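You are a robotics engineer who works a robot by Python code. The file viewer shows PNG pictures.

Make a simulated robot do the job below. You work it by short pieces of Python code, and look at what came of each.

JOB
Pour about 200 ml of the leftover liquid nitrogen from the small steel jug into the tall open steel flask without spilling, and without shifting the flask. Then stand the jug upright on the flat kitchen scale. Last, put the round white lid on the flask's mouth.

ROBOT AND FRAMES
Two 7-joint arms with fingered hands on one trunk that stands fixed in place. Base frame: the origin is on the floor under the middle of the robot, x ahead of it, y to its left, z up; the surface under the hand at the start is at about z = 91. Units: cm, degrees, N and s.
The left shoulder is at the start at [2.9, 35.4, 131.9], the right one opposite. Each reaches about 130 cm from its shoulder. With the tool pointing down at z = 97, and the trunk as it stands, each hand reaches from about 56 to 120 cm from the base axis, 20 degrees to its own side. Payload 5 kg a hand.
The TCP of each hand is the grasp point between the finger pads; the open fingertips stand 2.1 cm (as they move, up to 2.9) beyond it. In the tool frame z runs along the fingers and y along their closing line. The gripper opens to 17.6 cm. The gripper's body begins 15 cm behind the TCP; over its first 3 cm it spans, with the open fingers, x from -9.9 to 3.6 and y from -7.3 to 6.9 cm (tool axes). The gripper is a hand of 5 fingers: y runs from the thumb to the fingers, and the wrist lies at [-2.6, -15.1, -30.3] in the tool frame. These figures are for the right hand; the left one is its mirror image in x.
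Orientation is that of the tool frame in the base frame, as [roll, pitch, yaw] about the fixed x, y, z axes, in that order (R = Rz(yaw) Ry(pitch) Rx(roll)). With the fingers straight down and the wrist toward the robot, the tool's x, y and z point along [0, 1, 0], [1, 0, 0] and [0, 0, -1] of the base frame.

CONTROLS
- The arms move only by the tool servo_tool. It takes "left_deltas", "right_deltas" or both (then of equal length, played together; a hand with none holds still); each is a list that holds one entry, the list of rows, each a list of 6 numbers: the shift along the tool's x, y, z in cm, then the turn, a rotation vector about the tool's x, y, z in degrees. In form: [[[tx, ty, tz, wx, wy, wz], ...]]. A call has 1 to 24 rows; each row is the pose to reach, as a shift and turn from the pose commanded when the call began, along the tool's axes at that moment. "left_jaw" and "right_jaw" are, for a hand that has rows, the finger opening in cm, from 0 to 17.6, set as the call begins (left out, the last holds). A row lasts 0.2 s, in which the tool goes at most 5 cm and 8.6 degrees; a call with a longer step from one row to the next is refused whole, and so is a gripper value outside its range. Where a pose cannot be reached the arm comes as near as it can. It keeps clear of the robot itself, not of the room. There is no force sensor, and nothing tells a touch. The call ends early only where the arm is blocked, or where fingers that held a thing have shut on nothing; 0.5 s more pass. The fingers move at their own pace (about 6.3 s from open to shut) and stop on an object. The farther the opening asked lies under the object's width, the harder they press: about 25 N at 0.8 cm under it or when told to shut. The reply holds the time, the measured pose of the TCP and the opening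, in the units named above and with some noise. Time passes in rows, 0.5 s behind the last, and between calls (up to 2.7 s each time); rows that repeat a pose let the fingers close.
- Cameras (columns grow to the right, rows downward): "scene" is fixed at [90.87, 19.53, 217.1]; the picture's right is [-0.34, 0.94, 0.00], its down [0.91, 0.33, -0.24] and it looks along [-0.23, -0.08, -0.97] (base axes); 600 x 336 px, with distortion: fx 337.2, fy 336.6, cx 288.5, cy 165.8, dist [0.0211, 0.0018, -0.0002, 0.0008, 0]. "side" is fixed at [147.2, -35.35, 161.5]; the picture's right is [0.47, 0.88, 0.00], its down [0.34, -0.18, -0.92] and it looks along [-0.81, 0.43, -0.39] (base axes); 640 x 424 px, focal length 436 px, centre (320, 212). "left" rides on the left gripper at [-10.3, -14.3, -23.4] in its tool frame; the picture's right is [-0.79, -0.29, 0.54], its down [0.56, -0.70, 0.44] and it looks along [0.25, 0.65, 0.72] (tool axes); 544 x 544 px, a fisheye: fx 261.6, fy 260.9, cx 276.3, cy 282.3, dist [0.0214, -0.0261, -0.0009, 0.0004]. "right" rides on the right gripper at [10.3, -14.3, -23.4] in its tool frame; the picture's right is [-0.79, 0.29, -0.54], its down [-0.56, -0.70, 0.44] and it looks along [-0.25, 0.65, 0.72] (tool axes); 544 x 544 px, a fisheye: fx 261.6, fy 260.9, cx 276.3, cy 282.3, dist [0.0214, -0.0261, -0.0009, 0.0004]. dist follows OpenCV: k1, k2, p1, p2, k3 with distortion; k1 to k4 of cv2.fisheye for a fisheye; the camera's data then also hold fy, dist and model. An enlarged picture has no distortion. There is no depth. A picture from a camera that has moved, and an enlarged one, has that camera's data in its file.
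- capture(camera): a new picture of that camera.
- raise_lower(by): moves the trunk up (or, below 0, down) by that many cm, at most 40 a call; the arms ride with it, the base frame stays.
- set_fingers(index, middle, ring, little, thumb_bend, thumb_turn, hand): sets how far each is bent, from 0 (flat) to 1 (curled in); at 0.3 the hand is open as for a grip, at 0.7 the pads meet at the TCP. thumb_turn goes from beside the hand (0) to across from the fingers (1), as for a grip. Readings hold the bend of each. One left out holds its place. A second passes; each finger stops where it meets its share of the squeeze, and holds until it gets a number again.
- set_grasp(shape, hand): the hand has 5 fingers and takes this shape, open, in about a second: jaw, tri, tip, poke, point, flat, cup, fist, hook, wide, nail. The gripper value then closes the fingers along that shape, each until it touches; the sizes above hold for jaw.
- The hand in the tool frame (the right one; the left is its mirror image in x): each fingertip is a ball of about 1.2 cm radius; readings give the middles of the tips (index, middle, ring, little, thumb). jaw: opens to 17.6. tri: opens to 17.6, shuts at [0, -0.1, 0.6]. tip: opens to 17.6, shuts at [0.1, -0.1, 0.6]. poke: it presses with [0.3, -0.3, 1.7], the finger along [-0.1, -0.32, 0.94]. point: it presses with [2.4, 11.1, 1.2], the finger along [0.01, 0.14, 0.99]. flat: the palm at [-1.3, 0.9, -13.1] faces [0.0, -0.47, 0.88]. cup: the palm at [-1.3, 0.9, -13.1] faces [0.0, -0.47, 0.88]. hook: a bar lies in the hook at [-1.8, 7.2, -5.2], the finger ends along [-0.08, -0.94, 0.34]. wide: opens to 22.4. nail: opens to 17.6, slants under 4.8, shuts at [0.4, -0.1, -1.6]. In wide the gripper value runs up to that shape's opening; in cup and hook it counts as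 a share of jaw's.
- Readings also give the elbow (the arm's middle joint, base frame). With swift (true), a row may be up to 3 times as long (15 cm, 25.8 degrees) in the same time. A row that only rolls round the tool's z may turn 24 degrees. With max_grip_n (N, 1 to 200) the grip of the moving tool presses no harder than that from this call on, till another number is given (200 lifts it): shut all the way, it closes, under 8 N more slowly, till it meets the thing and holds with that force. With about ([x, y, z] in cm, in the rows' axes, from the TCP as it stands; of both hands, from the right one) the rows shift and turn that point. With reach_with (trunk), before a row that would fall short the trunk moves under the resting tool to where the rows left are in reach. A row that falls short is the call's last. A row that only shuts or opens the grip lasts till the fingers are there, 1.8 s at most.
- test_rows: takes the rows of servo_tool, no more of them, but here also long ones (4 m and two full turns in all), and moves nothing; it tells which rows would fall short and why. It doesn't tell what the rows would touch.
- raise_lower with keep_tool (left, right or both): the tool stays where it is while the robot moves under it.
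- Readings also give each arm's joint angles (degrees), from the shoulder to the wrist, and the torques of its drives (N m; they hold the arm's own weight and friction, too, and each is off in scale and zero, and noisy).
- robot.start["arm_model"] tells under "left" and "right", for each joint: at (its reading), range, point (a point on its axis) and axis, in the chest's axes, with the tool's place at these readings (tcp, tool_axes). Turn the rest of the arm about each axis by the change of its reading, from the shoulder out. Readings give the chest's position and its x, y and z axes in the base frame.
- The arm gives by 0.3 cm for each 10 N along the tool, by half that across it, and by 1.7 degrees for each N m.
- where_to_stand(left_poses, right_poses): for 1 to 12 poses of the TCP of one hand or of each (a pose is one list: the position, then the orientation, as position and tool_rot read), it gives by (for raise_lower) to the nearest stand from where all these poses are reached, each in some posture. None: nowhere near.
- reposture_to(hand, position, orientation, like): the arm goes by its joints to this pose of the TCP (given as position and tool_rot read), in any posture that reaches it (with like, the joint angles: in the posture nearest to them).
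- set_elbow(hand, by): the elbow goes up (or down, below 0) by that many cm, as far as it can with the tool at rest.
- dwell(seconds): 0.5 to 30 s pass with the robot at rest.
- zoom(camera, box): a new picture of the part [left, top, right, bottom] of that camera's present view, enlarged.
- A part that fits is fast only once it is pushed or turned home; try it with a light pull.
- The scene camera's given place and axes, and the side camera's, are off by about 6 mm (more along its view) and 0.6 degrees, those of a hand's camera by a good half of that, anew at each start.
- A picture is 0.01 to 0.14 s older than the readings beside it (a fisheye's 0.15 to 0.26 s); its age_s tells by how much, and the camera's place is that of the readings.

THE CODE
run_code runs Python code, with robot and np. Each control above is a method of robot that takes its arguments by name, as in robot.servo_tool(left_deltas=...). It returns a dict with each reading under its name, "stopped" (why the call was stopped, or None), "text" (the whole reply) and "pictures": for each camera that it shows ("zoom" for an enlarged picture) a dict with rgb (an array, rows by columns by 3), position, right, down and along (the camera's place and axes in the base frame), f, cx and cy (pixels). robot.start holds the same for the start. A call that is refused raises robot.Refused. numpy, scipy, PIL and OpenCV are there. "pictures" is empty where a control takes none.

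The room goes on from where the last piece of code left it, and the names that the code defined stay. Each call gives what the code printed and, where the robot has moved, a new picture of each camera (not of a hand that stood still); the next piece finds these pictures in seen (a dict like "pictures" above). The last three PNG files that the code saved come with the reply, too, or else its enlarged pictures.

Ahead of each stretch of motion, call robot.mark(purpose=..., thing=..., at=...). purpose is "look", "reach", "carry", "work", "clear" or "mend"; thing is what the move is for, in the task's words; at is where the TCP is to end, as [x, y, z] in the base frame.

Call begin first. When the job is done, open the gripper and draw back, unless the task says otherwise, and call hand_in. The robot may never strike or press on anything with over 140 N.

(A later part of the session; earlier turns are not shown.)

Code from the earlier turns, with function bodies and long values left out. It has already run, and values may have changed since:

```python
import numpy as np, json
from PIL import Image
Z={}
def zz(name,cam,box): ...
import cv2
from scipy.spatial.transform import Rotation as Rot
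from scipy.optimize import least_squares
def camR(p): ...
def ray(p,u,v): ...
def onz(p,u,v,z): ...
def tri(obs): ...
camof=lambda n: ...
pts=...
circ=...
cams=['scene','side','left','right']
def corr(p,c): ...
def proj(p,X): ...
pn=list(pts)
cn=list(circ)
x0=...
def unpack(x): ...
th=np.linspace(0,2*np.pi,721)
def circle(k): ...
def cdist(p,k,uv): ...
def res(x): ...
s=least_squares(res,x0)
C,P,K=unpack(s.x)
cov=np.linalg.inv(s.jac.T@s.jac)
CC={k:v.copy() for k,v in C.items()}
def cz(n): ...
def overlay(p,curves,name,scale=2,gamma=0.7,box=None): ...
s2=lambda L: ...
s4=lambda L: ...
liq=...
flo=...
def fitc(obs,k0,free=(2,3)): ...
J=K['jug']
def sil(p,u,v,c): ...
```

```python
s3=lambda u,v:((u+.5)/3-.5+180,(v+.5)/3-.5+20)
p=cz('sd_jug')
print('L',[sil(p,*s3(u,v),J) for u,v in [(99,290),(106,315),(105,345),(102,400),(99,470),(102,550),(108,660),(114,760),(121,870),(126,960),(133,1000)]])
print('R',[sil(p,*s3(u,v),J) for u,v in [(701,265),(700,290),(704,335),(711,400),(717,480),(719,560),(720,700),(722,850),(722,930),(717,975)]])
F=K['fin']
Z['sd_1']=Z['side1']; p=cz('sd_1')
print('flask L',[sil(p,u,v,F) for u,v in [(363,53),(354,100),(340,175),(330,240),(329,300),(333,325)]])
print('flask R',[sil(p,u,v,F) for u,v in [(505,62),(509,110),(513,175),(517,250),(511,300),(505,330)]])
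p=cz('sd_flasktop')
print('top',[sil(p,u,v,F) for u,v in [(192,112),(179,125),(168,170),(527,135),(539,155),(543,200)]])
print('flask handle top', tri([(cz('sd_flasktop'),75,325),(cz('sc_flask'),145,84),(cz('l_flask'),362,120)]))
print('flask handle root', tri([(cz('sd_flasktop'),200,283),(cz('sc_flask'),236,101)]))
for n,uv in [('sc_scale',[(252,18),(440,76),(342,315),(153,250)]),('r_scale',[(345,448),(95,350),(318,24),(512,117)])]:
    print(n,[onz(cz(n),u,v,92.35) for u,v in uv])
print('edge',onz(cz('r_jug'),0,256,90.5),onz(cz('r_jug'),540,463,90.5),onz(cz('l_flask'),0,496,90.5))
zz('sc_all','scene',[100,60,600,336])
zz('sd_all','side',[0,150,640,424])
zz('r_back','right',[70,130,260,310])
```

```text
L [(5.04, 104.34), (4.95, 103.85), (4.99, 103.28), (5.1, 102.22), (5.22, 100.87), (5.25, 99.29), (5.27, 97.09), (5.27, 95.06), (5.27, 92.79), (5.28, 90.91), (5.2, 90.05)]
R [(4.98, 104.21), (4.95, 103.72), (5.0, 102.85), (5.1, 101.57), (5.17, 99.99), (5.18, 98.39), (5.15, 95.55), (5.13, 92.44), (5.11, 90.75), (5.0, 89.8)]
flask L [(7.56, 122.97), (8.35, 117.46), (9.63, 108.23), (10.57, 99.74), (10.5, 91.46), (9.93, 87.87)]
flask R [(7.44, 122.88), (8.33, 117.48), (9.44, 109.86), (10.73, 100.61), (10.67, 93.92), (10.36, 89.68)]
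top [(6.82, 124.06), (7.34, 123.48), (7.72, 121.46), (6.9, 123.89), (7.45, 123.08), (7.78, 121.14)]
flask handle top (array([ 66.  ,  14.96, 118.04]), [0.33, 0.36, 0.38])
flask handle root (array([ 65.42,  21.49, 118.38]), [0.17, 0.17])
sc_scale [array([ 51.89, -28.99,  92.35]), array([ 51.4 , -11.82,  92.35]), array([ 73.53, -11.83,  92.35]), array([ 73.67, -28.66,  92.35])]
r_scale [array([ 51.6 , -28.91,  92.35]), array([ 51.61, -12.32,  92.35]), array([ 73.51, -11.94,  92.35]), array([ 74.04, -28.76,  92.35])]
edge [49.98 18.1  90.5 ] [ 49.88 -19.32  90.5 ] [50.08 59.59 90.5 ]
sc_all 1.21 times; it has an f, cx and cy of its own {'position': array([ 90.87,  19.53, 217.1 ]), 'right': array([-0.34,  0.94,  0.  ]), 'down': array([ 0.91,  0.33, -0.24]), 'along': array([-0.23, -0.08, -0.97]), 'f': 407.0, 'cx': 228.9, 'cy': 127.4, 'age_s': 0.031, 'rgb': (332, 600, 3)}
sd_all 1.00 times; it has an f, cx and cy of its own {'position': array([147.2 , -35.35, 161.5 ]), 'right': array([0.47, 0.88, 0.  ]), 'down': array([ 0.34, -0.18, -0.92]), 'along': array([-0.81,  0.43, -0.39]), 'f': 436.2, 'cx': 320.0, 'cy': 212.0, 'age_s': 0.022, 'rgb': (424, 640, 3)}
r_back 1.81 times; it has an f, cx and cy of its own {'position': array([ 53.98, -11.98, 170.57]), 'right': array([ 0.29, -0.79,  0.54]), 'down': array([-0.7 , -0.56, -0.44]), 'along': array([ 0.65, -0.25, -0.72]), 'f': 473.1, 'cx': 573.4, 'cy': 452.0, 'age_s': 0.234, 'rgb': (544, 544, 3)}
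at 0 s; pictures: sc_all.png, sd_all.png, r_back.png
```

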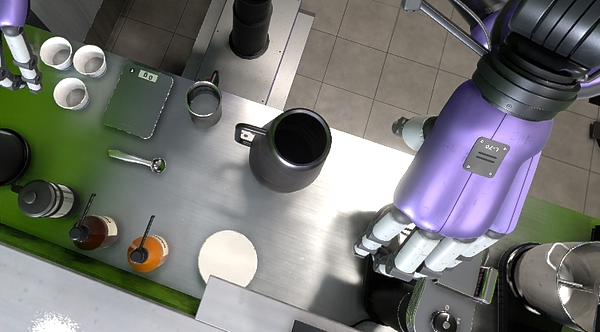

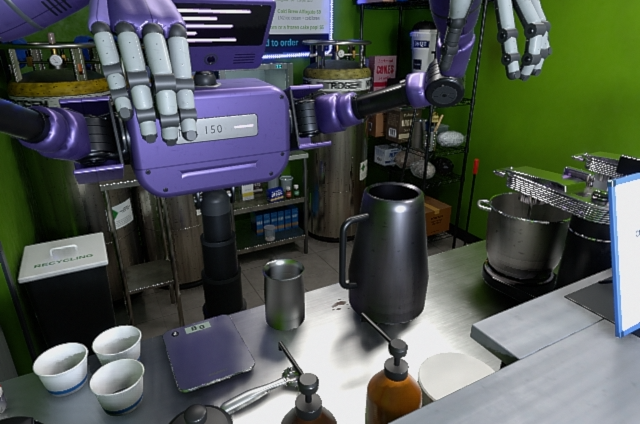

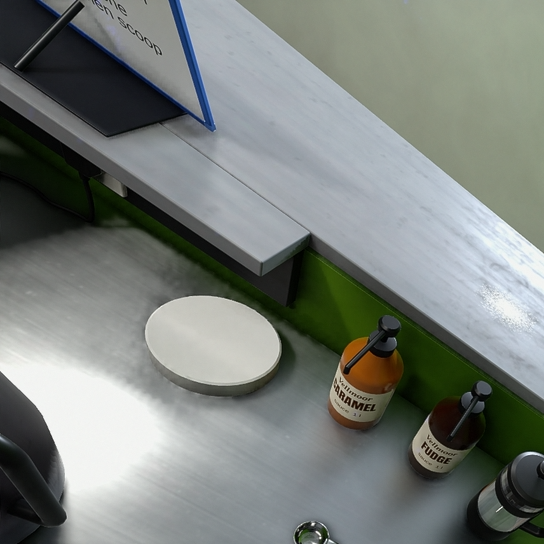

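```python
def fray(p,u,v):
    Km=np.array([[p['f'],0,p['cx']],[0,p['fy'],p['cy']],[0,0,1]])
    if p.get('model')=='fisheye': q=cv2.fisheye.undistortPoints(np.array([[[u,v]]],float),Km,np.array(p['dist']))[0,0]
    else: q=cv2.undistortPoints(np.array([[[u,v]]],float),Km,np.array(p['dist']))[0,0]
    d=camR(p)@np.array([q[0],q[1],1]); return np.array(p['position'],float),d/np.linalg.norm(d)
def fproj(p,X):
    Y=(np.atleast_2d(X)-p['position'])@camR(p)
    if 'model' not in p: return proj(p,X)
    if p['model']=='fisheye':
        r=np.hypot(Y[:,0],Y[:,1]); t=np.arctan2(r,Y[:,2]); k=p['dist']; td=t*(1+k[0]*t**2+k[1]*t**4+k[2]*t**6+k[3]*t**8)
        return np.c_[p['f']*td*Y[:,0]/r+p['cx'],p['fy']*td*Y[:,1]/r+p['cy']]
    Km=np.array([[p['f'],0,p['cx']],[0,p['fy'],p['cy']],[0,0,1]])
    return cv2.projectPoints(Y,np.zeros(3),np.zeros(3),Km,np.array(p['dist']))[0][:,0]
def pose(r,h): return np.array(r[h+'_position'],float),Rot.from_euler('xyz',r[h+'_tool_rot'],degrees=True).as_matrix()
S=robot.start; last=S
p0,R0=pose(S,'right'); pc=S['pictures']['right']
# rectify hand picture on the tool plane x=0.5
ys=np.linspace(-16,16,801); zs=np.linspace(4,-24,701)
YY,ZZ=np.meshgrid(ys,zs); X=p0+np.c_[np.full(YY.size,0.5),YY.ravel(),ZZ.ravel()]@R0.T
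uv=fproj(pc,X).astype(np.float32)
im=cv2.remap((255*(pc['rgb']/255.)**0.55).astype(np.uint8),uv[:,0].reshape(YY.shape),uv[:,1].reshape(YY.shape),cv2.INTER_CUBIC)
for y in range(-15,16,5): cv2.line(im,(int((y+16)*25),0),(int((y+16)*25),700),(255,0,0),1); cv2.putText(im,str(y),(int((y+16)*25)+2,12),0,0.45,(255,0,0))
for z in range(0,-25,-5): cv2.line(im,(0,int((4-z)*25)),(800,int((4-z)*25)),(255,0,0),1); cv2.putText(im,str(z),(0,int((4-z)*25)-2),0,0.45,(255,0,0))
Image.fromarray(im).save('hand.png')
zz('sd_rhand','side',[70,0,230,160]); zz('sd_lhand','side',[400,0,570,115])
```

```text
sd_rhand 2.65 times; it has an f, cx and cy of its own {'position': array([147.2 , -35.35, 161.5 ]), 'right': array([0.47, 0.88, 0.  ]), 'down': array([ 0.34, -0.18, -0.92]), 'along': array([-0.81,  0.43, -0.39]), 'f': 1156.0, 'cx': 770.5, 'cy': 561.8, 'age_s': 0.022, 'rgb': (424, 640, 3)}
sd_lhand 3.69 times; it has an f, cx and cy of its own {'position': array([147.2 , -35.35, 161.5 ]), 'right': array([0.47, 0.88, 0.  ]), 'down': array([ 0.34, -0.18, -0.92]), 'along': array([-0.81,  0.43, -0.39]), 'f': 1608.3, 'cx': -288.3, 'cy': 781.6, 'age_s': 0.022, 'rgb': (424, 640, 3)}
at 0 s; pictures: hand.png, sd_rhand.png, sd_lhand.png
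```

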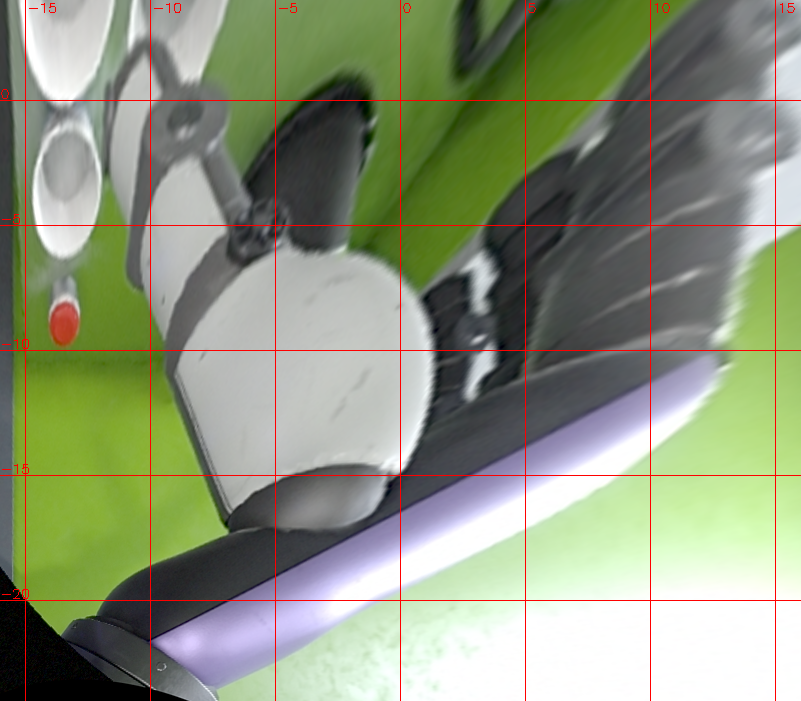

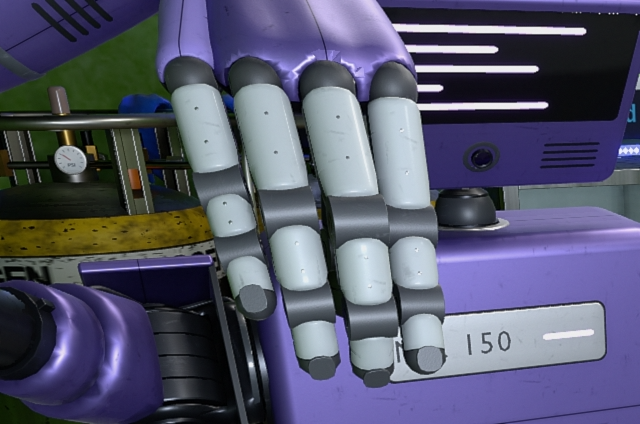

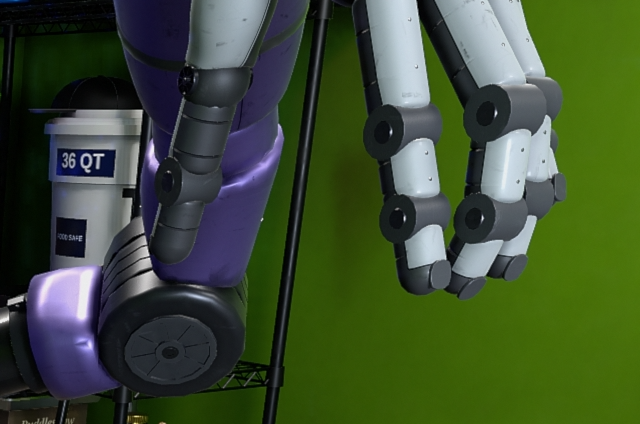

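```python
AM=S['arm_model']
def fk(h,q,full=False):
    m=AM[h]; R=np.eye(3); t=np.zeros(3); P=[]
    for i in range(7):
        a=np.array(m['axis'][i]); a/=np.linalg.norm(a); c=np.array(m['point'][i])
        P.append(R@c+t)
        Ri=Rot.from_rotvec(a*np.radians(q[i]-m['at'][i])).as_matrix()
        t=R@(c-Ri@c)+t; R=R@Ri
    Rt=R@np.array(m['tool_axes']).T; pt=R@np.array(m['tcp'])+t
    return (pt,Rt,np.array(P)) if full else (pt,Rt)
def chestT(r,h):
    pt,Rt=fk(h,r[h+'_joint angles']); p,R=pose(r,h); Rc=R@Rt.T; return p-Rc@pt,Rc
def ik(h,p,R,q0,T,w=0.02):
    lo,hi=np.array(AM[h]['range']).T
    def f(q):
        pt,Rt=fk(h,q); return np.r_[T[1]@pt+T[0]-p,np.degrees(Rot.from_matrix(T[1]@Rt@R.T).as_rotvec()),w*(q-q0)]
    s=least_squares(f,np.clip(q0,lo+.01,hi-.01),bounds=(lo,hi)); P=fk(h,s.x,True)[2]@T[1].T+T[0]
    return s.x,float(np.linalg.norm(s.fun[:6])),P[3],P[5]
def Rside(psi,roll=0,pitch=0):
    a=np.radians(psi); z=np.array([np.cos(a),np.sin(a),0]); x=np.array([0,0,1.]); R=np.c_[x,np.cross(z,x),z]
    return R@Rot.from_rotvec([0,0,-np.radians(roll)]).as_matrix()@Rot.from_rotvec([0,-np.radians(pitch),0]).as_matrix()
def rows_from(p,R,poses):
    return [[float(v) for v in np.r_[R.T@(q-p),np.degrees(Rot.from_matrix(R.T@Q).as_rotvec())]] for q,Q in poses]
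def steps(p,R,poses):
    d=[];a=[]
    for q,Q in poses: d.append(np.linalg.norm(q-p)); a.append(np.degrees(Rot.from_matrix(R.T@Q).magnitude())); p,R=q,Q
    return np.array(d),np.array(a)
def slerp(A,B,s): return A@Rot.from_rotvec(s*Rot.from_matrix(A.T@B).as_rotvec()).as_matrix()
def bez(P,s):
    P=[np.array(q,float) for q in P]
    while len(P)>1: P=[(1-s)*a+s*b for a,b in zip(P[:-1],P[1:])]
    return P[0]
def ease(t,a=0.25):
    t=min(max(t,0),1); v=1/(1-a)
    return v*t*t/(2*a) if t<a else (1-v*(1-t)**2/(2*a) if t>1-a else v*(t-a/2))
T=chestT(S,'right'); print(T)
Rg=Rside(6)
pre=np.array([J[0],J[1],101.5])-9*Rg[:,2]
path=[(bez([p0,[55,-12,135],[40,-1,108],pre],ease(i/24)),slerp(R0,Rg,ease(i/21))) for i in range(1,25)]
print(steps(p0,R0,path))
q=np.array(S['right_joint angles'])
for i,(p,R) in enumerate(path+[(np.array([J[0],J[1],100.8]),Rg)]):
    q,e,el,wr=ik('right',p,R,q,T)
    if i%2==0: print(i,p,q.round(0),round(e,2),el.round(0),wr.round(0))
print(robot.test_rows(right_deltas=[rows_from(p0,R0,path)])['text'])
```

```text
(array([  4.86,   0.16, 131.85]), array([[ 1.  ,  0.  ,  0.07],
       [-0.  ,  1.  , -0.  ],
       [-0.07,  0.  ,  1.  ]]))
(array([0.29, 0.88, 1.49, 2.13, 2.81, 3.51, 3.91, 3.94, 3.94, 3.9 , 3.82, 3.7 , 3.54, 3.34, 3.12, 2.87, 2.6 , 2.34, 1.94, 1.48, 1.12, 0.8 , 0.49,
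       0.16]), array([0.71, 2.12, 3.53, 4.94, 6.35, 7.36, 7.4 , 7.4 , 7.4 , 7.4 , 7.4 , 7.4 , 7.4 , 7.4 , 7.4 , 7.36, 6.35, 4.94, 3.53, 2.12, 0.71, 0.  , 0.  ,
       0.  ]))
0 [ 68.16 -22.23 147.04] [ 120.   36.  -68.  101.  -95.  107. -117.] 0.0 [ 42. -62. 152.] [ 53. -25. 177.]
2 [ 66.67 -21.07 145.61] [ 119.   38.  -68.  107.  -97.  105. -109.] 0.01 [ 41. -64. 151.] [ 50. -25. 175.]
4 [ 63.69 -18.76 142.43] [ 117.   41.  -67.  120. -101.  104.  -91.] 0.01 [ 40. -66. 150.] [ 43. -24. 169.]
6 [ 59.5  -15.47 137.27] [ 115.   41.  -68.  136. -108.  106.  -66.] 0.01 [ 41. -65. 148.] [ 35. -21. 160.]
8 [ 55.43 -12.17 131.38] [ 114.   31.  -74.  144. -117.  115.  -39.] 3.06 [ 46. -58. 149.] [ 29. -15. 151.]
10 [ 51.89  -9.06 125.26] [ 129.   10.  -98.  144. -115.  115.    3.] 7.23 [ 45. -41. 161.] [ 24.  -5. 140.]
12 [ 49.11  -6.25 119.22] [ 135.  -16. -112.  144. -105.  115.   48.] 4.71 [ 41. -18. 163.] [ 18.  -1. 126.]
14 [ 47.29  -3.8  113.53] [ 134.  -23. -118.  143. -101.  115.   70.] 5.15 [ 40. -13. 160.] [ 17.  -1. 121.]
16 [ 46.65  -1.81 108.48] [ 129.  -23. -123.  137. -102.  115.   79.] 12.35 [ 42. -13. 156.] [ 21.   1. 118.]
18 [ 47.36  -0.41 104.53] [ 123.  -23. -128.  131. -104.  115.   85.] 16.05 [ 45. -13. 152.] [ 25.   3. 114.]
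20 [ 48.71   0.23 102.42] [ 119.  -23. -131.  127. -107.  115.   86.] 16.81 [ 46. -13. 149.] [ 27.   4. 111.]
22 [ 49.67   0.44 101.59] [ 117.  -23. -133.  125. -108.  115.   86.] 16.56 [ 47. -13. 148.] [ 28.   4. 110.]
24 [ 58.76   1.4  100.8 ] [ 111.  -23. -138.  115. -116.  115.   79.] 11.63 [ 48. -14. 143.] [ 34.   7. 105.]
right hand would fall short: row 9, 10, 11, 12, 13, 14, 15, 16, 17, 18, 19, 20, 21, 22, 23, 24 (row 9: joint 4 at its end (1 is at the shoulder); short by 2.1 cm and 4.0 degrees; another posture of the arm reaches the last pose; with reach_with the robot looks for a place from which the rows are in reach)
right fingertips at the last pose, as now bent (base frame): [[51.3, -9.5, 102.6], [51.4, -9.5, 99.6], [50.7, -9.7, 96.7], [47.5, -9.7, 94.0], [49.0, 10.5, 101.5]]
at 0 s; pictures: scene, side
```

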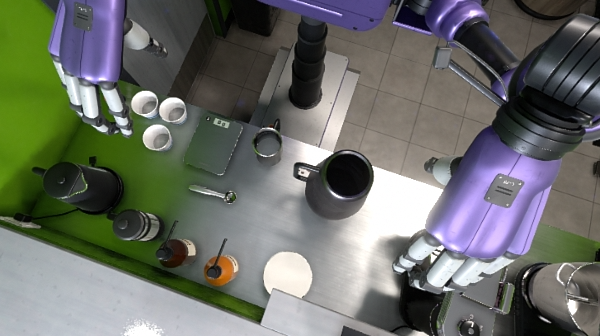

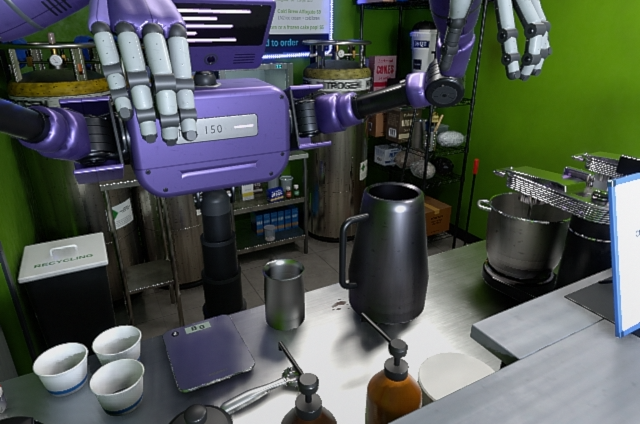

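```python
def ik_sw(h,p,R,sw,q0,T):
    lo,hi=np.array(AM[h]['range']).T
    sgn=-1 if h=='right' else 1
    def swv(q):
        P=fk(h,q,True)[2]@T[1].T+T[0]; a=P[5]-P[1]; a/=np.linalg.norm(a); d=np.array([0,0,-1.]); d-=a*(a@d); d/=np.linalg.norm(d); o=sgn*np.cross(a,d)
        e=P[3]-P[1]; return np.degrees(np.arctan2(e@o,e@d))
    def f(q):
        pt,Rt=fk(h,q); return np.r_[T[1]@pt+T[0]-p,np.degrees(Rot.from_matrix(T[1]@Rt@R.T).as_rotvec()),0.3*((swv(q)-sw+180)%360-180)]
    s=least_squares(f,q0); P=fk(h,s.x,True)[2]@T[1].T+T[0]
    return s.x,float(min((s.x-lo).min(),(hi-s.x).min())),P[3],P[5],float(np.linalg.norm(s.fun))
def pourpose(psi,tilt,lip,hl=4.7,rl=5.1):
    R=Rside(psi,tilt); return np.array(lip)-R@np.array([hl,-rl,0]),R
print(Rside(0,80))
tests={'pre':(pre,Rg),'grasp':(np.array([J[0],J[1],100.8]),Rg),'scale':(np.array([64,-20.3,102.7]),Rside(20))}
for k,(p,R) in tests.items():
    q=np.array([20,0,-40,100,-90,100,90.])
    for sw in [-20,0,20,40,60,80]:
        q,m,el,wr,e=ik_sw('right',p,R,sw,q,T); print(k,sw,q.round(0),round(m),el.round(0),wr.round(0),round(e,2))
```

```text
[[ 0.    0.    1.  ]
 [ 0.98 -0.17  0.  ]
 [ 0.17  0.98  0.  ]]
pre -20 [ -11.   -9.  -64.  113. -107.  273.  157.] -158 [ -6. -25.  84.] [18. 12. 99.] 0.0
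pre 0 [  4.  -3. -75. 113. -97. 256. 153.] -141 [  7. -29.  82.] [18. 12. 99.] 0.0
pre 20 [ 20.  -0. -86. 113. -87. 239. 153.] -124 [ 19. -31.  84.] [18. 12. 99.] 0.0
pre 40 [ 36.  -1. -98. 113. -74. 222. 156.] -107 [ 31. -31.  90.] [18. 12. 99.] 0.0
pre 60 [  51.   -5. -109.  113.  -53.  206.  170.] -91 [ 41. -28.  98.] [18. 12. 99.] 0.0
pre 80 [  66.  -11. -119.  113.   -4.  198.  211.] -83 [ 47. -23. 108.] [18. 12. 99.] 0.0
grasp -20 [  -8.  -14.  -55.  107. -104.  281.  158.] -166 [ -2. -20.  85.] [27. 13. 98.] 0.0
grasp 0 [  6.  -6. -65. 107. -93. 264. 156.] -149 [  9. -26.  83.] [27. 13. 98.] 0.0
grasp 20 [ 21.  -1. -77. 107. -81. 248. 157.] -133 [ 21. -30.  85.] [27. 13. 98.] 0.0
grasp 40 [ 36.   0. -90. 107. -67. 232. 162.] -117 [ 32. -32.  90.] [27. 13. 98.] 0.0
grasp 60 [  51.   -1. -102.  107.  -47.  218.  175.] -103 [ 42. -31.  98.] [27. 13. 98.] 0.0
grasp 80 [  66.   -6. -114.  107.  -14.  209.  201.] -94 [ 48. -27. 108.] [27. 13. 98.] 0.0
scale -20 [-20.  -5. -25. 133. -73. -39. 141.] 11 [-11. -29.  85.] [ 30. -16. 100.] 0.0
scale 0 [-11.  10. -35. 133. -72. -58. 148.] 11 [ -4. -42.  83.] [ 30. -16. 100.] 0.0
scale 20 [  1.  23. -48. 133. -68. -75. 156.] 11 [  6. -53.  85.] [ 30. -16. 100.] 0.0
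scale 40 [ 18.  33. -66. 133. -62. -93. 163.] 9 [ 18. -60.  90.] [ 30. -16. 100.] 0.0
scale 60 [  39.   37.  -87.  133.  -54. -109.  174.] -2 [ 30. -63.  98.] [ 30. -16. 100.] 0.0
scale 80 [  61.   35. -110.  133.  -41. -123.  188.] -16 [ 41. -61. 108.] [ 30. -16. 100.] 0.0
at 0 s; pictures: none, as the robot has not moved
```

```python
Fc=np.array([F[0],F[1],124.0])
for psi in [10,25,40]:
    d=np.array([-np.sin(np.radians(psi)),np.cos(np.radians(psi)),0])
    for tilt in [30,65,85,100]:
        tests[f'pour{psi}_{tilt}']=pourpose(psi,tilt,Fc-2.5*d+[0,0,5])
for k,(p,R) in tests.items():
    q=np.array([6,-6,-65,107,87,96,-24.])
    for sw in [0,20,40]:
        q,m,el,wr,e=ik_sw('right',p,R,sw,q,T); print(k,sw,q.round(0),round(m),el.round(0),wr.round(0),round(e,2))
qs=np.array(S['right_joint angles'])
pre2=np.array([J[0],J[1],104])-11*Rg[:,2]
qe=ik_sw('right',pre2,Rg,0,np.array([6,-6,-65,107,87,96,-24.]),T)[0]
jp=[]
for s_ in np.linspace(0,1,25)[1:]:
    q=qs+(qe-qs)*s_; pt,Rt,Pj=fk('right',q,True); jp.append((T[1]@pt+T[0],T[1]@Rt)); Pj=Pj@T[1].T+T[0]
    print(jp[-1][0].round(0),jp[-1][1][:,2],jp[-1][1][:,0],Pj[3].round(0),Pj[5].round(0))
print(steps(p0,R0,jp))
t=robot.test_rows(right_deltas=[rows_from(p0,R0,jp)]); print(t['text'],t.keys())
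```

```text
pre 0 [  4.  -3. -75. 113.  83. 104. -27.] 11 [  7. -29.  82.] [18. 12. 99.] 0.0
pre 20 [ 20.  -0. -86. 113.  93. 121. -27.] -6 [ 19. -31.  84.] [18. 12. 99.] 0.0
pre 40 [ 36.  -1. -98. 113. 106. 138. -24.] -23 [ 31. -31.  90.] [18. 12. 99.] 0.0
grasp 0 [  6.  -6. -65. 107.  87.  96. -24.] 17 [  9. -26.  83.] [27. 13. 98.] 0.0
grasp 20 [ 21.  -1. -77. 107.  99. 112. -23.] 3 [ 21. -30.  85.] [27. 13. 98.] 0.0
grasp 40 [ 36.   0. -90. 107. 113. 128. -18.] -13 [ 32. -32.  90.] [27. 13. 98.] 0.0
scale 0 [-11.  10. -35. 133. 108.  58. -32.] 11 [ -4. -42.  83.] [ 30. -16. 100.] 0.0
scale 20 [  1.  23. -48. 133. 112.  75. -24.] 11 [  6. -53.  85.] [ 30. -16. 100.] 0.0
scale 40 [ 18.  33. -66. 133. 118.  93. -17.] 11 [ 18. -60.  90.] [ 30. -16. 100.] 0.0
pour10_30 0 [ 19. -29. -60.  95.  78.  77. -61.] -6 [18. -8. 92.] [ 35.  27. 118.] 0.0
pour10_30 20 [ 33. -23. -68.  95.  91.  92. -63.] 0 [ 28. -13.  94.] [ 35.  27. 118.] 0.0
pour10_30 40 [ 47. -19. -77.  95. 104. 107. -61.] 4 [ 38. -16. 100.] [ 35.  27. 118.] 0.0
pour10_65 0 [ 17. -23. -57. 104.  76.  53. -90.] 0 [ 18. -13.  89.] [ 36.  19. 117.] 0.0
pour10_65 20 [ 31. -16. -66. 104.  88.  69. -92.] 7 [ 29. -18.  91.] [ 36.  19. 117.] 0.0
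pour10_65 40 [ 46. -11. -75. 104. 100.  86. -91.] 12 [ 39. -22.  97.] [ 36.  19. 117.] 0.0
pour10_85 0 [  17.  -21.  -55.  110.   84.   39. -113.] 2 [ 18. -14.  88.] [ 37.  15. 118.] 0.0
pour10_85 20 [  31.  -13.  -63.  110.   95.   56. -113.] 10 [ 29. -21.  91.] [ 37.  15. 118.] 0.0
pour10_85 40 [  46.   -7.  -73.  110.  104.   73. -110.] 16 [ 39. -25.  97.] [ 37.  15. 118.] 0.0
pour10_100 0 [  18.  -21.  -53.  113.   99.   31. -138.] 2 [ 19. -15.  88.] [ 37.  13. 120.] 0.0
pour10_100 20 [  32.  -12.  -61.  113.  105.   47. -133.] 11 [ 30. -22.  91.] [ 37.  13. 120.] 0.0
pour10_100 40 [  47.   -6.  -71.  113.  111.   64. -126.] 17 [ 40. -27.  97.] [ 37.  13. 120.] 0.0
pour25_30 0 [ 18. -23. -57. 105.  91.  62. -64.] 0 [ 18. -13.  89.] [ 37.  19. 118.] 0.0
pour25_30 20 [ 32. -16. -65. 105. 102.  78. -62.] 7 [ 29. -18.  91.] [ 37.  19. 118.] 0.0
pour25_30 40 [ 46. -11. -74. 105. 113.  94. -57.] 12 [ 39. -23.  97.] [ 37.  19. 118.] 0.0
pour25_65 0 [ 17. -19. -51. 111.  91.  37. -91.] 4 [ 19. -17.  87.] [ 40.  12. 117.] 0.0
pour25_65 20 [ 31. -10. -60. 111. 100.  54. -88.] 13 [ 29. -24.  90.] [ 40.  12. 117.] 0.0
pour25_65 40 [ 45.  -3. -71. 111. 108.  71. -84.] 20 [ 39. -29.  96.] [ 40.  12. 117.] 0.0
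pour25_85 0 [  18.  -17.  -48.  114.  105.   24. -118.] 6 [ 20. -18.  87.] [ 41.   9. 118.] 0.0
pour25_85 20 [  31.   -8.  -57.  114.  107.   40. -109.] 15 [ 30. -26.  90.] [ 41.   9. 118.] 0.0
pour25_85 40 [  46.   -0.  -68.  114.  112.   57. -101.] 23 [ 40. -32.  96.] [ 41.   9. 118.] 0.0
pour25_100 0 [  19.  -17.  -45.  116.  135.   17. -158.] 6 [ 21. -18.  88.] [ 43.   6. 120.] 0.0
pour25_100 20 [  32.   -7.  -54.  116.  121.   32. -132.] 16 [ 31. -26.  90.] [ 43.   6. 120.] 0.0
pour25_100 40 [  46.    1.  -65.  116.  119.   47. -118.] 24 [ 40. -33.  96.] [ 43.   6. 120.] 0.0
pour40_30 0 [ 18. -19. -51. 111. 110.  47. -71.] 4 [ 19. -16.  88.] [ 40.  12. 118.] 0.0
pour40_30 20 [ 31. -10. -60. 111. 116.  63. -62.] 13 [ 30. -24.  90.] [ 40.  12. 118.] 0.0
pour40_30 40 [ 46.  -3. -70. 111. 124.  78. -53.] 20 [ 40. -29.  96.] [ 40.  12. 118.] 0.0
pour40_65 0 [ 19. -16. -44. 112. 115.  22. -99.] 7 [ 20. -19.  87.] [ 45.   6. 117.] 0.0
pour40_65 20 [ 31.  -5. -54. 112. 113.  37. -85.] 18 [ 30. -28.  89.] [ 45.   6. 117.] 0.0
pour40_65 40 [ 45.   3. -65. 112. 116.  53. -75.] 26 [ 39. -34.  96.] [ 45.   6. 117.] 0.0
pour40_85 0 [ 21. -15. -40. 113. -25. -11.  28.] 8 [ 22. -20.  87.] [ 48.   3. 118.] 0.0
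pour40_85 20 [ 32.  -4. -50. 113. -59. -23.  73.] 19 [ 31. -29.  90.] [ 48.   3. 118.] 0.0
pour40_85 40 [ 45.   5. -62. 113. -63. -38.  89.] 28 [ 40. -37.  96.] [ 48.   3. 118.] 0.0
pour40_100 0 [ 23. -16. -37. 114.  28. -14. -35.] 7 [ 24. -20.  88.] [ 49.   1. 120.] 0.0
pour40_100 20 [ 34.  -4. -47. 114. -34. -15.  39.] 19 [ 32. -30.  90.] [ 49.   1. 120.] 0.0
pour40_100 40 [ 46.   6. -59. 114. -56. -28.  73.] 29 [ 41. -38.  97.] [ 49.   1. 120.] 0.0
[ 65. -19. 140.] [-0.19  0.03 -0.98] [-0.04  1.    0.04] [ 44. -61. 150.] [ 56. -23. 173.]
[ 61. -15. 134.] [-0.39  0.05 -0.92] [-0.06  1.    0.08] [ 46. -60. 146.] [ 59. -21. 168.]
[ 56. -13. 129.] [-0.57  0.06 -0.82] [-0.06  0.99  0.11] [ 48. -58. 143.] [ 61. -19. 162.]
[ 51. -10. 126.] [-0.72  0.05 -0.69] [-0.06  0.99  0.13] [ 49. -57. 139.] [ 63. -16. 157.]
[ 45.  -9. 124.] [-0.85  0.03 -0.52] [-0.05  0.99  0.15] [ 50. -56. 136.] [ 64. -14. 152.]
[ 40.  -7. 123.] [-0.94  0.   -0.33] [-0.05  0.99  0.15] [ 51. -54. 132.] [ 64. -13. 146.]
[ 36.  -7. 123.] [-0.99 -0.03 -0.13] [-0.05  0.99  0.14] [ 51. -53. 128.] [ 64. -11. 141.]
[ 32.  -6. 124.] [-0.99 -0.07  0.08] [-0.06  0.99  0.12] [ 51. -52. 124.] [ 63.  -9. 136.]
[ 29.  -6. 126.] [-0.95 -0.1   0.28] [-0.08  0.99  0.1 ] [ 51. -50. 120.] [ 62.  -7. 131.]
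[ 27.  -7. 128.] [-0.87 -0.14  0.47] [-0.11  0.99  0.09] [ 50. -49. 115.] [ 60.  -5. 127.]
[ 26.  -7. 130.] [-0.75 -0.18  0.64] [-0.17  0.98  0.08] [ 49. -48. 112.] [ 58.  -4. 122.]
[ 26.  -8. 132.] [-0.6  -0.21  0.77] [-0.23  0.97  0.09] [ 47. -46. 108.] [ 56.  -2. 118.]
[ 27.  -8. 134.] [-0.42 -0.23  0.88] [-0.3   0.95  0.11] [ 45. -45. 104.] [ 53.  -0. 115.]
[ 29.  -9. 136.] [-0.23 -0.25  0.94] [-0.37  0.92  0.15] [ 43. -43. 100.] [ 50.   1. 111.]
[ 31.  -9. 136.] [-0.03 -0.25  0.97] [-0.43  0.87  0.21] [ 40. -42.  97.] [ 47.   2. 108.]
[ 34.  -9. 136.] [ 0.16 -0.25  0.95] [-0.49  0.82  0.3 ] [ 37. -40.  94.] [ 44.   4. 106.]
[ 38.  -9. 135.] [ 0.35 -0.24  0.91] [-0.53  0.75  0.4 ] [ 34. -39.  91.] [ 40.   5. 104.]
[ 41.  -9. 132.] [ 0.52 -0.21  0.83] [-0.54  0.67  0.51] [ 31. -38.  89.] [ 37.   6. 102.]
[ 44.  -8. 129.] [ 0.67 -0.18  0.72] [-0.52  0.58  0.63] [ 27. -36.  87.] [ 33.   7. 101.]
[ 46.  -7. 125.] [ 0.8  -0.13  0.59] [-0.47  0.47  0.74] [ 23. -35.  85.] [ 29.   9. 100.]
[ 48.  -6. 120.] [ 0.89 -0.08  0.45] [-0.39  0.36  0.85] [ 19. -33.  84.] [ 26.  10. 100.]
[ 49.  -4. 115.] [ 0.95 -0.03  0.3 ] [-0.28  0.24  0.93] [ 15. -32.  83.] [ 22.  10. 100.]
[ 49.  -2. 110.] [0.99 0.04 0.15] [-0.15  0.12  0.98] [ 11. -30.  82.] [ 19.  11. 101.]
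[ 48.   0. 104.] [0.99 0.1  0.  ] [ 0. -0.  1.] [  6. -29.  82.] [ 16.  12. 101.]
(array([8.59, 8.  , 7.38, 6.73, 6.07, 5.4 , 4.74, 4.11, 3.51, 2.98, 2.56, 2.31, 2.26, 2.41, 2.71, 3.1 , 3.53, 3.97, 4.41, 4.83, 5.22, 5.59, 5.91,
       6.2 ]), array([11.62, 11.75, 11.86, 11.95, 12.03, 12.09, 12.13, 12.15, 12.16, 12.16, 12.15, 12.12, 12.1 , 12.07, 12.03, 12.  , 11.98, 11.95, 11.94, 11.94,
       11.94, 11.96, 11.98, 12.01]))
right hand would fall short: row 16 (row 16: joint 6 at its end (1 is at the shoulder); short by 2.9 cm and 329.0 degrees; the last pose is in reach with the trunk moved by -5.0 cm; with reach_with the robot looks for a place from which the rows are in reach)
right fingertips at the last pose, as now bent (base frame): [[49.3, -9.7, 105.1], [49.4, -9.7, 102.1], [48.7, -9.9, 99.2], [45.5, -9.9, 96.5], [47.0, 10.2, 104.0]] dict_keys(['stopped', 'text', 'right hand would fall short', 'right fingertips at the last pose, as now bent (base frame)', 'pictures'])
at 0 s; pictures: scene, side
```

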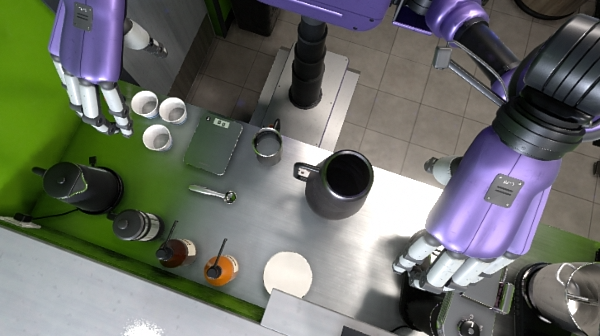

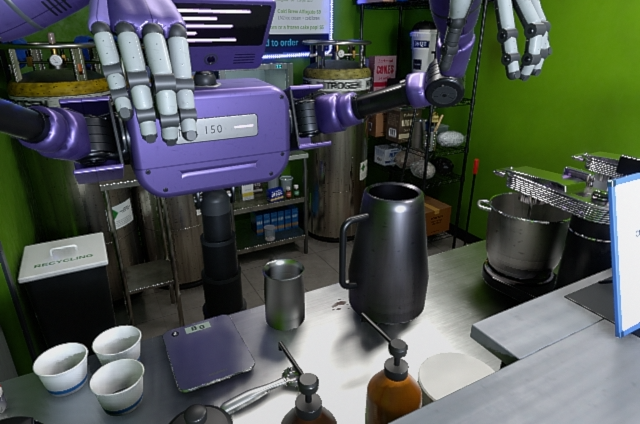

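```python
qe2=qe.copy(); qe2[4]-=180; qe2[5]*=-1; qe2[6]+=180; print(qe2)
jp=[]
for s_ in np.linspace(0,1,25)[1:]:
    q=qs+(qe2-qs)*s_; pt,Rt,Pj=fk('right',q,True); jp.append((T[1]@pt+T[0],T[1]@Rt)); Pj=Pj@T[1].T+T[0]
    print(jp[-1][0].round(0),jp[-1][1][:,2],jp[-1][1][:,0],Pj[3].round(0),Pj[5].round(0))
print(steps(p0,R0,jp))
print(robot.test_rows(right_deltas=[rows_from(p0,R0,jp)])['text'])
for ctrl in ([[78,-5,138],[50,0,120]],[[85,0,130],[50,0,125]],[[80,-20,120],[55,-15,120]],[[75,0,125],[45,0,118]]):
  for lag in (0,0.3):
    path=[(bez([p0]+ctrl+[pre2],i/24),slerp(R0,Rg,max(0,(i/24-lag)/(1-lag)))) for i in range(1,25)]
    print(ctrl,lag,robot.test_rows(right_deltas=[rows_from(p0,R0,path)])['text'].split('\n')[0])
```

```text
[   3.73   -3.25  -76.71  115.71  -98.76 -105.33  149.75]
[ 71. -15. 143.] [-0.02  0.2  -0.98] [0.05 0.98 0.2 ] [ 44. -61. 150.] [ 56. -23. 173.]
[ 73.  -7. 140.] [-0.06  0.41 -0.91] [0.12 0.91 0.4 ] [ 46. -60. 146.] [ 59. -21. 168.]
[ 73.  -0. 137.] [-0.11  0.59 -0.8 ] [0.21 0.8  0.57] [ 48. -58. 143.] [ 61. -19. 162.]
[ 73.   6. 134.] [-0.15  0.75 -0.64] [0.33 0.65 0.69] [ 49. -57. 139.] [ 63. -16. 157.]
[ 72.  12. 133.] [-0.19  0.88 -0.44] [0.47 0.48 0.74] [ 50. -56. 136.] [ 64. -14. 152.]
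[ 71.  17. 132.] [-0.2   0.95 -0.22] [0.62 0.3  0.73] [ 51. -54. 132.] [ 64. -13. 146.]
[ 70.  21. 131.] [-0.18  0.98  0.01] [0.77 0.13 0.63] [ 51. -53. 128.] [ 64. -11. 141.]
[ 69.  24. 131.] [-0.12  0.97  0.23] [0.89 0.   0.45] [ 51. -52. 124.] [ 63.  -9. 136.]
[ 67.  26. 131.] [-0.02  0.91  0.42] [ 0.97 -0.08  0.22] [ 51. -50. 120.] [ 62.  -7. 131.]
[ 67.  28. 131.] [0.11 0.82 0.56] [ 0.99 -0.1  -0.05] [ 50. -49. 115.] [ 60.  -5. 127.]
[ 66.  28. 131.] [0.26 0.72 0.65] [ 0.95 -0.05 -0.32] [ 49. -48. 112.] [ 58.  -4. 122.]
[ 65.  28. 130.] [0.42 0.61 0.68] [ 0.83  0.05 -0.56] [ 47. -46. 108.] [ 56.  -2. 118.]
[ 65.  28. 129.] [0.57 0.5  0.65] [ 0.65  0.2  -0.73] [ 45. -45. 104.] [ 53.  -0. 115.]
[ 64.  27. 128.] [0.7  0.42 0.57] [ 0.44  0.38 -0.81] [ 43. -43. 100.] [ 50.   1. 111.]
[ 64.  26. 126.] [0.81 0.36 0.47] [ 0.21  0.57 -0.79] [ 40. -42.  97.] [ 47.   2. 108.]
[ 63.  24. 125.] [0.88 0.33 0.35] [-0.01  0.74 -0.67] [ 37. -40.  94.] [ 44.   4. 106.]
[ 62.  23. 123.] [0.92 0.32 0.24] [-0.18  0.87 -0.46] [ 34. -39.  91.] [ 40.   5. 104.]
[ 61.  21. 121.] [0.94 0.32 0.14] [-0.3   0.94 -0.18] [ 31. -38.  89.] [ 37.   6. 102.]
[ 60.  18. 119.] [0.94 0.34 0.07] [-0.34  0.93  0.12] [ 27. -36.  87.] [ 33.   7. 101.]
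[ 59.  15. 116.] [0.94 0.34 0.03] [-0.32  0.85  0.41] [ 23. -35.  85.] [ 29.   9. 100.]
[ 57.  12. 114.] [0.94 0.33 0.02] [-0.26  0.7   0.67] [ 19. -33.  84.] [ 26.  10. 100.]
[ 55.   8. 111.] [0.96 0.29 0.01] [-0.16  0.49  0.86] [ 15. -32.  83.] [ 22.  10. 100.]
[ 52.   4. 107.] [0.98 0.21 0.01] [-0.07  0.25  0.97] [ 11. -30.  82.] [ 19.  11. 101.]
[ 48.   0. 104.] [0.99 0.1  0.  ] [0. 0. 1.] [  6. -29.  82.] [ 16.  12. 101.]
(array([9.05, 8.45, 7.75, 6.95, 6.08, 5.17, 4.23, 3.29, 2.4 , 1.6 , 0.99, 0.84, 1.15, 1.57, 1.98, 2.35, 2.71, 3.1 , 3.53, 4.03, 4.59, 5.21, 5.86,
       6.5 ]), array([12.14, 12.89, 13.64, 14.37, 15.08, 15.75, 16.36, 16.91, 17.4 , 17.81, 18.14, 18.4 , 18.58, 18.67, 18.69, 18.63, 18.5 , 18.31, 18.06, 17.76,
       17.43, 17.06, 16.69, 16.3 ]))
right hand would fall short: row 13, 14, 15, 16, 17, 18, 19, 20, 21, 22, 23, 24 (row 13: the arm would meet the robot's body; short by 0.2 cm and 79.0 degrees; the last pose is in reach with the trunk moved by -5.0 cm; with reach_with the robot looks for a place from which the rows are in reach)
right fingertips at the last pose, as now bent (base frame): [[49.3, -9.7, 105.1], [49.4, -9.7, 102.1], [48.7, -9.9, 99.2], [45.5, -9.9, 96.5], [47.0, 10.2, 104.0]]
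[[78, -5, 138], [50, 0, 120]] 0 right hand would fall short: row 18, 19, 20, 21, 22, 23, 24 (row 18: the arm would meet the robot's body; short by 1.6 cm and 3.0 degrees; the last pose is in reach with the trunk moved by -5.0 cm; with reach_with the robot looks for a place from which the rows are in reach)
[[78, -5, 138], [50, 0, 120]] 0.3 right hand would fall short: row 19, 20, 21, 22, 23, 24 (row 19: the arm would meet the robot's body; short by 1.1 cm and 3.0 degrees; the last pose is in reach with the trunk moved by -5.0 cm; with reach_with the robot looks for a place from which the rows are in reach)
[[85, 0, 130], [50, 0, 125]] 0 right hand would fall short: row 18, 19, 20, 21, 22, 23, 24 (row 18: the arm would meet the robot's body; short by 1.1 cm and 2.0 degrees; the last pose is in reach with the trunk moved by -5.0 cm; with reach_with the robot looks for a place from which the rows are in reach)
[[85, 0, 130], [50, 0, 125]] 0.3 right hand would fall short: row 19, 20, 21, 22, 23, 24 (row 19: the arm would meet the robot's body; short by 0.6 cm and 2.0 degrees; the last pose is in reach with the trunk moved by -5.0 cm; with reach_with the robot looks for a place from which the rows are in reach)
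[[80, -20, 120], [55, -15, 120]] 0 right hand would fall short: row 12, 13, 14, 15, 16, 17, 18, 19, 20, 21, 22, 23, 24 (row 12: joint 4 at its end (1 is at the shoulder); short by 1.9 cm and 4.0 degrees; the last pose is in reach with the trunk moved by -5.0 cm; with reach_with the robot looks for a place from which the rows are in reach)
[[80, -20, 120], [55, -15, 120]] 0.3 right hand would fall short: row 14, 15, 16, 17, 18, 19, 20, 21, 22, 23, 24 (row 14: joint 4 at its end (1 is at the shoulder); short by 1.6 cm and 5.0 degrees; the last pose is in reach with the trunk moved by -5.0 cm; with reach_with the robot looks for a place from which the rows are in reach)
[[75, 0, 125], [45, 0, 118]] 0 right hand would fall short: row 17, 18, 19, 20, 21, 22, 23, 24 (row 17: the arm would meet the robot's body; short by 1.2 cm and 3.0 degrees; the last pose is in reach with the trunk moved by -5.0 cm; with reach_with the robot looks for a place from which the rows are in reach)
[[75, 0, 125], [45, 0, 118]] 0.3 right hand would fall short: row 18, 19, 20, 21, 22, 23, 24 (row 18: the arm would meet the robot's body; short by 0.4 cm and 1.0 degrees; the last pose is in reach with the trunk moved by -5.0 cm; with reach_with the robot looks for a place from which the rows are in reach)
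at 0 s; pictures: scene, side
```

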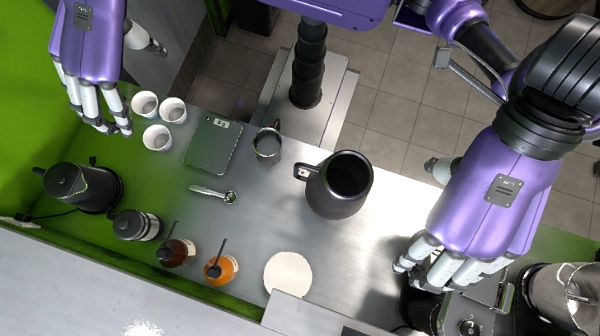

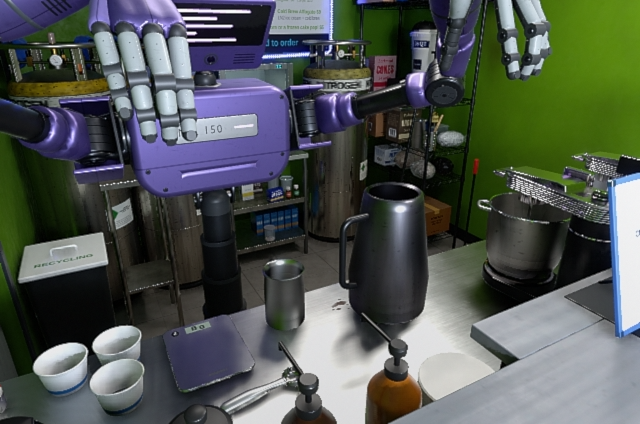

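```python
def tr(path,h='right',start=None,full=False):
    p,R=start if start is not None else pose(last,h)
    t=robot.test_rows(**{h+'_deltas':[rows_from(p,R,path)]})['text']
    return t if full else t.split('\n')[0]
G=np.array([J[0],J[1],100.8])
def dirs(psi): return np.array([-np.sin(np.radians(psi)),np.cos(np.radians(psi)),0])
for back in (0,2,4):
  for ctrl in ([[75,-10,142],[62,1,132]],[[68,-12,143],[58,1,134]]):
    ab=G-back*Rg[:,2]+[0,0,18]
    path=[(bez([p0]+ctrl+[ab],i/10),slerp(R0,Rg,i/10)) for i in range(1,11)]
    path+=[(G-back*Rg[:,2]+[0,0,5],Rg),(G,Rg),(G+[3,0,15],Rside(12)),(G+[8,10,27],Rside(25,10))]
    path+=[pourpose(25,t,Fc-2.5*dirs(25)+[0,0,5]) for t in (60,80,100,60)]+[(G+[8,10,27],Rside(25,10)),(np.array([64,-20.3,110]),Rside(20)),(np.array([64,-20.3,102.7]),Rside(20))]
    print(back,ctrl,tr(path))
```

```text
0 [[75, -10, 142], [62, 1, 132]] right hand would fall short: row 9, 10, 11, 12, 13, 14, 15, 16, 17, 18, 19, 20, 21 (row 9: the arm would meet the robot's body; short by 1.9 cm and 5.0 degrees; another posture of the arm reaches the last pose; with reach_with the robot looks for a place from which the rows are in reach)
0 [[68, -12, 143], [58, 1, 134]] right hand would fall short: row 9, 10, 11, 12, 13, 14, 15, 16, 17, 18, 19, 20, 21 (row 9: the arm would meet the robot's body; short by 2.5 cm and 7.0 degrees; another posture of the arm reaches the last pose; with reach_with the robot looks for a place from which the rows are in reach)
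2 [[75, -10, 142], [62, 1, 132]] right hand would fall short: row 9, 10, 11, 12, 13, 14, 15, 16, 17, 18, 19, 20, 21 (row 9: the arm would meet the robot's body; short by 2.4 cm and 7.0 degrees; another posture of the arm reaches the last pose; with reach_with the robot looks for a place from which the rows are in reach)
2 [[68, -12, 143], [58, 1, 134]] right hand would fall short: row 9, 10, 11, 12, 13, 14, 15, 16, 17, 18, 19, 20, 21 (row 9: the arm would meet the robot's body; short by 3.0 cm and 8.0 degrees; another posture of the arm reaches the last pose; with reach_with the robot looks for a place from which the rows are in reach)
4 [[75, -10, 142], [62, 1, 132]] right hand would fall short: row 9, 10, 11, 12, 13, 14, 15, 16, 17, 18, 19, 20, 21 (row 9: the arm would meet the robot's body; short by 3.0 cm and 8.0 degrees; another posture of the arm reaches the last pose; with reach_with the robot looks for a place from which the rows are in reach)
4 [[68, -12, 143], [58, 1, 134]] right hand would fall short: row 9, 10, 11, 12, 13, 14, 15, 16, 17, 18, 19, 20, 21 (row 9: the arm would meet the robot's body; short by 3.5 cm and 9.0 degrees; another posture of the arm reaches the last pose; with reach_with the robot looks for a place from which the rows are in reach)
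at 0 s; pictures: scene, side
```

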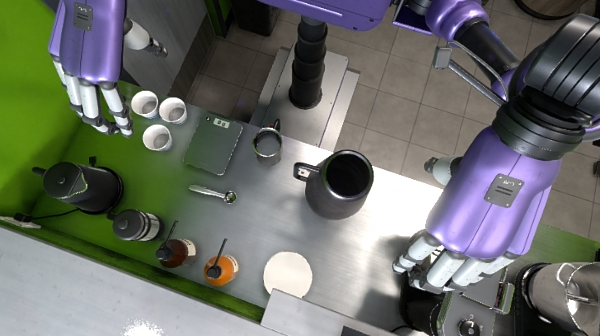

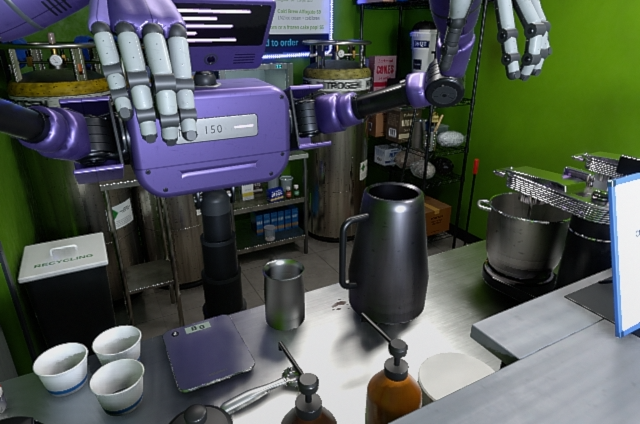

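```python
TL=chestT(S,'left'); Mx=np.diag([-1,1,1.]); My=np.diag([1,-1,1.])
def RsideL(psi,roll=0,pitch=0): return My@Rside(-psi,roll,pitch)@Mx
def eul(R): return [float(v) for v in Rot.from_matrix(R).as_euler('xyz',degrees=True)]
import warnings; warnings.filterwarnings('ignore')
def wts(path,h='right'): return robot.where_to_stand(**{h+'_poses':[[float(v) for v in p]+eul(R) for p,R in path]})['text']
def swivel(h,q,T):
    sgn=-1 if h=='right' else 1
    P=fk(h,q,True)[2]@T[1].T+T[0]; a=P[5]-P[1]; a/=np.linalg.norm(a); d=np.array([0,0,-1.]); d-=a*(a@d); d/=np.linalg.norm(d); o=sgn*np.cross(a,d); e=P[3]-P[1]; return np.degrees(np.arctan2(e@o,e@d))
pl,Rl=pose(S,'left'); ql=np.array(S['left_joint angles']); sw0=swivel('left',ql,TL); print(sw0,swivel('right',qs,T))
q=ql
for i in range(1,25):
    s_=i/24
    q,m,el,wr,e=ik_sw('left',bez([pl,[80,10,150],[60,1,135],G],s_),slerp(Rl,RsideL(-6),min(1,s_*1.2)),sw0*(1-s_),q,TL)
    if i%2==0: print(q.round(0),round(m),el.round(0),wr.round(0),round(e,2))
for k,pp in {'G':(G,Rg),'G+10':(G+[0,0,10],Rg),'G+18':(G+[0,0,18],Rg),'G-5':(G+[-5,0,4],Rg),'pour':tests['pour25_85'],'scale':tests['scale']}.items(): print(k,wts([pp]))
```

```text
51.53653409400077 80.89221343647631
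[ 103.   33.  -39.   91.   60. -117.   47.] -2 [ 47.  61. 142.] [ 58.  38. 181.] 0.0
[  95.   28.  -32.  102.   50. -120.   60.] -5 [ 50.  57. 137.] [ 54.  33. 176.] 0.0
[  88.   20.  -27.  112.   36. -125.   69.] -10 [ 53.  51. 131.] [ 50.  27. 170.] 0.0
[  80.   10.  -25.  121.   17. -129.   72.] -14 [ 54.  43. 124.] [ 45.  22. 164.] 0.0
[  70.    0.  -27.  129.   -6. -129.   71.] -14 [ 52.  34. 115.] [ 41.  16. 157.] 0.0
[  59.   -8.  -34.  135.  -30. -124.   72.] -9 [ 47.  27. 106.] [ 37.  11. 149.] 0.0
[  45.  -12.  -44.  137.  -49. -114.   80.] 1 [39. 23. 98.] [ 34.   6. 140.] 0.0
[  33.  -12.  -54.  135.  -65. -105.   95.] 9 [31. 22. 91.] [ 31.   0. 132.] 0.0
[  23.  -10.  -61.  129.  -78. -100.  114.] 13 [23. 23. 87.] [ 30.  -5. 123.] 0.0
[  16.   -9.  -64.  120.  -88. -100.  136.] 14 [18. 24. 85.] [ 29. -10. 114.] 0.0
[ 10.  -7. -65. 116. -90. -97. 145.] 16 [13. 27. 83.] [ 28. -10. 106.] 0.0
[  5.  -4. -64. 110. -92. -95. 155.] 17 [ 8. 29. 82.] [ 27. -10.  98.] 0.0
G by: -20.0
G+10 by: 30.0
G+18 by: 30.0
G-5 by: -10.0
pour by: 0.0
scale by: 0.0
at 0 s; pictures: scene, side
```

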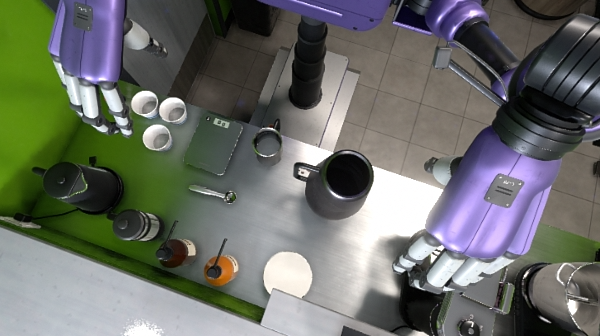

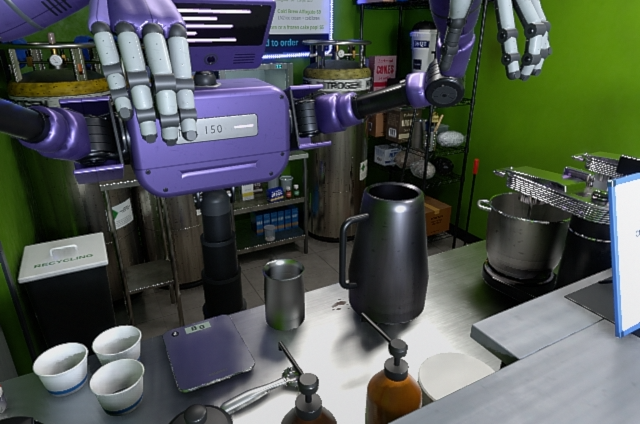

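```python
zz('sc_cups','scene',[25,85,200,245]); zz('sd_cups','side',[0,310,330,424]); zz('r_cups','right',[180,270,310,485])
```

```text
sc_cups 2.08 times; it has an f, cx and cy of its own {'position': array([ 90.87,  19.53, 217.1 ]), 'right': array([-0.34,  0.94,  0.  ]), 'down': array([ 0.91,  0.33, -0.24]), 'along': array([-0.23, -0.08, -0.97]), 'f': 699.7, 'cx': 642.2, 'cy': 167.5, 'age_s': 0.031, 'rgb': (332, 600, 3)}
sd_cups 1.94 times; it has an f, cx and cy of its own {'position': array([147.2 , -35.35, 161.5 ]), 'right': array([0.47, 0.88, 0.  ]), 'down': array([ 0.34, -0.18, -0.92]), 'along': array([-0.81,  0.43, -0.39]), 'f': 846.0, 'cx': 620.6, 'cy': 12.8, 'age_s': 0.022, 'rgb': (424, 640, 3)}
r_cups 1.90 times; it has an f, cx and cy of its own {'position': array([ 53.98, -11.98, 170.57]), 'right': array([ 0.29, -0.79,  0.54]), 'down': array([-0.7 , -0.56, -0.44]), 'along': array([ 0.65, -0.25, -0.72]), 'f': 496.5, 'cx': 354.4, 'cy': 24.2, 'age_s': 0.234, 'rgb': (544, 544, 3)}
at 0 s; pictures: sc_cups.png, sd_cups.png, r_cups.png
```

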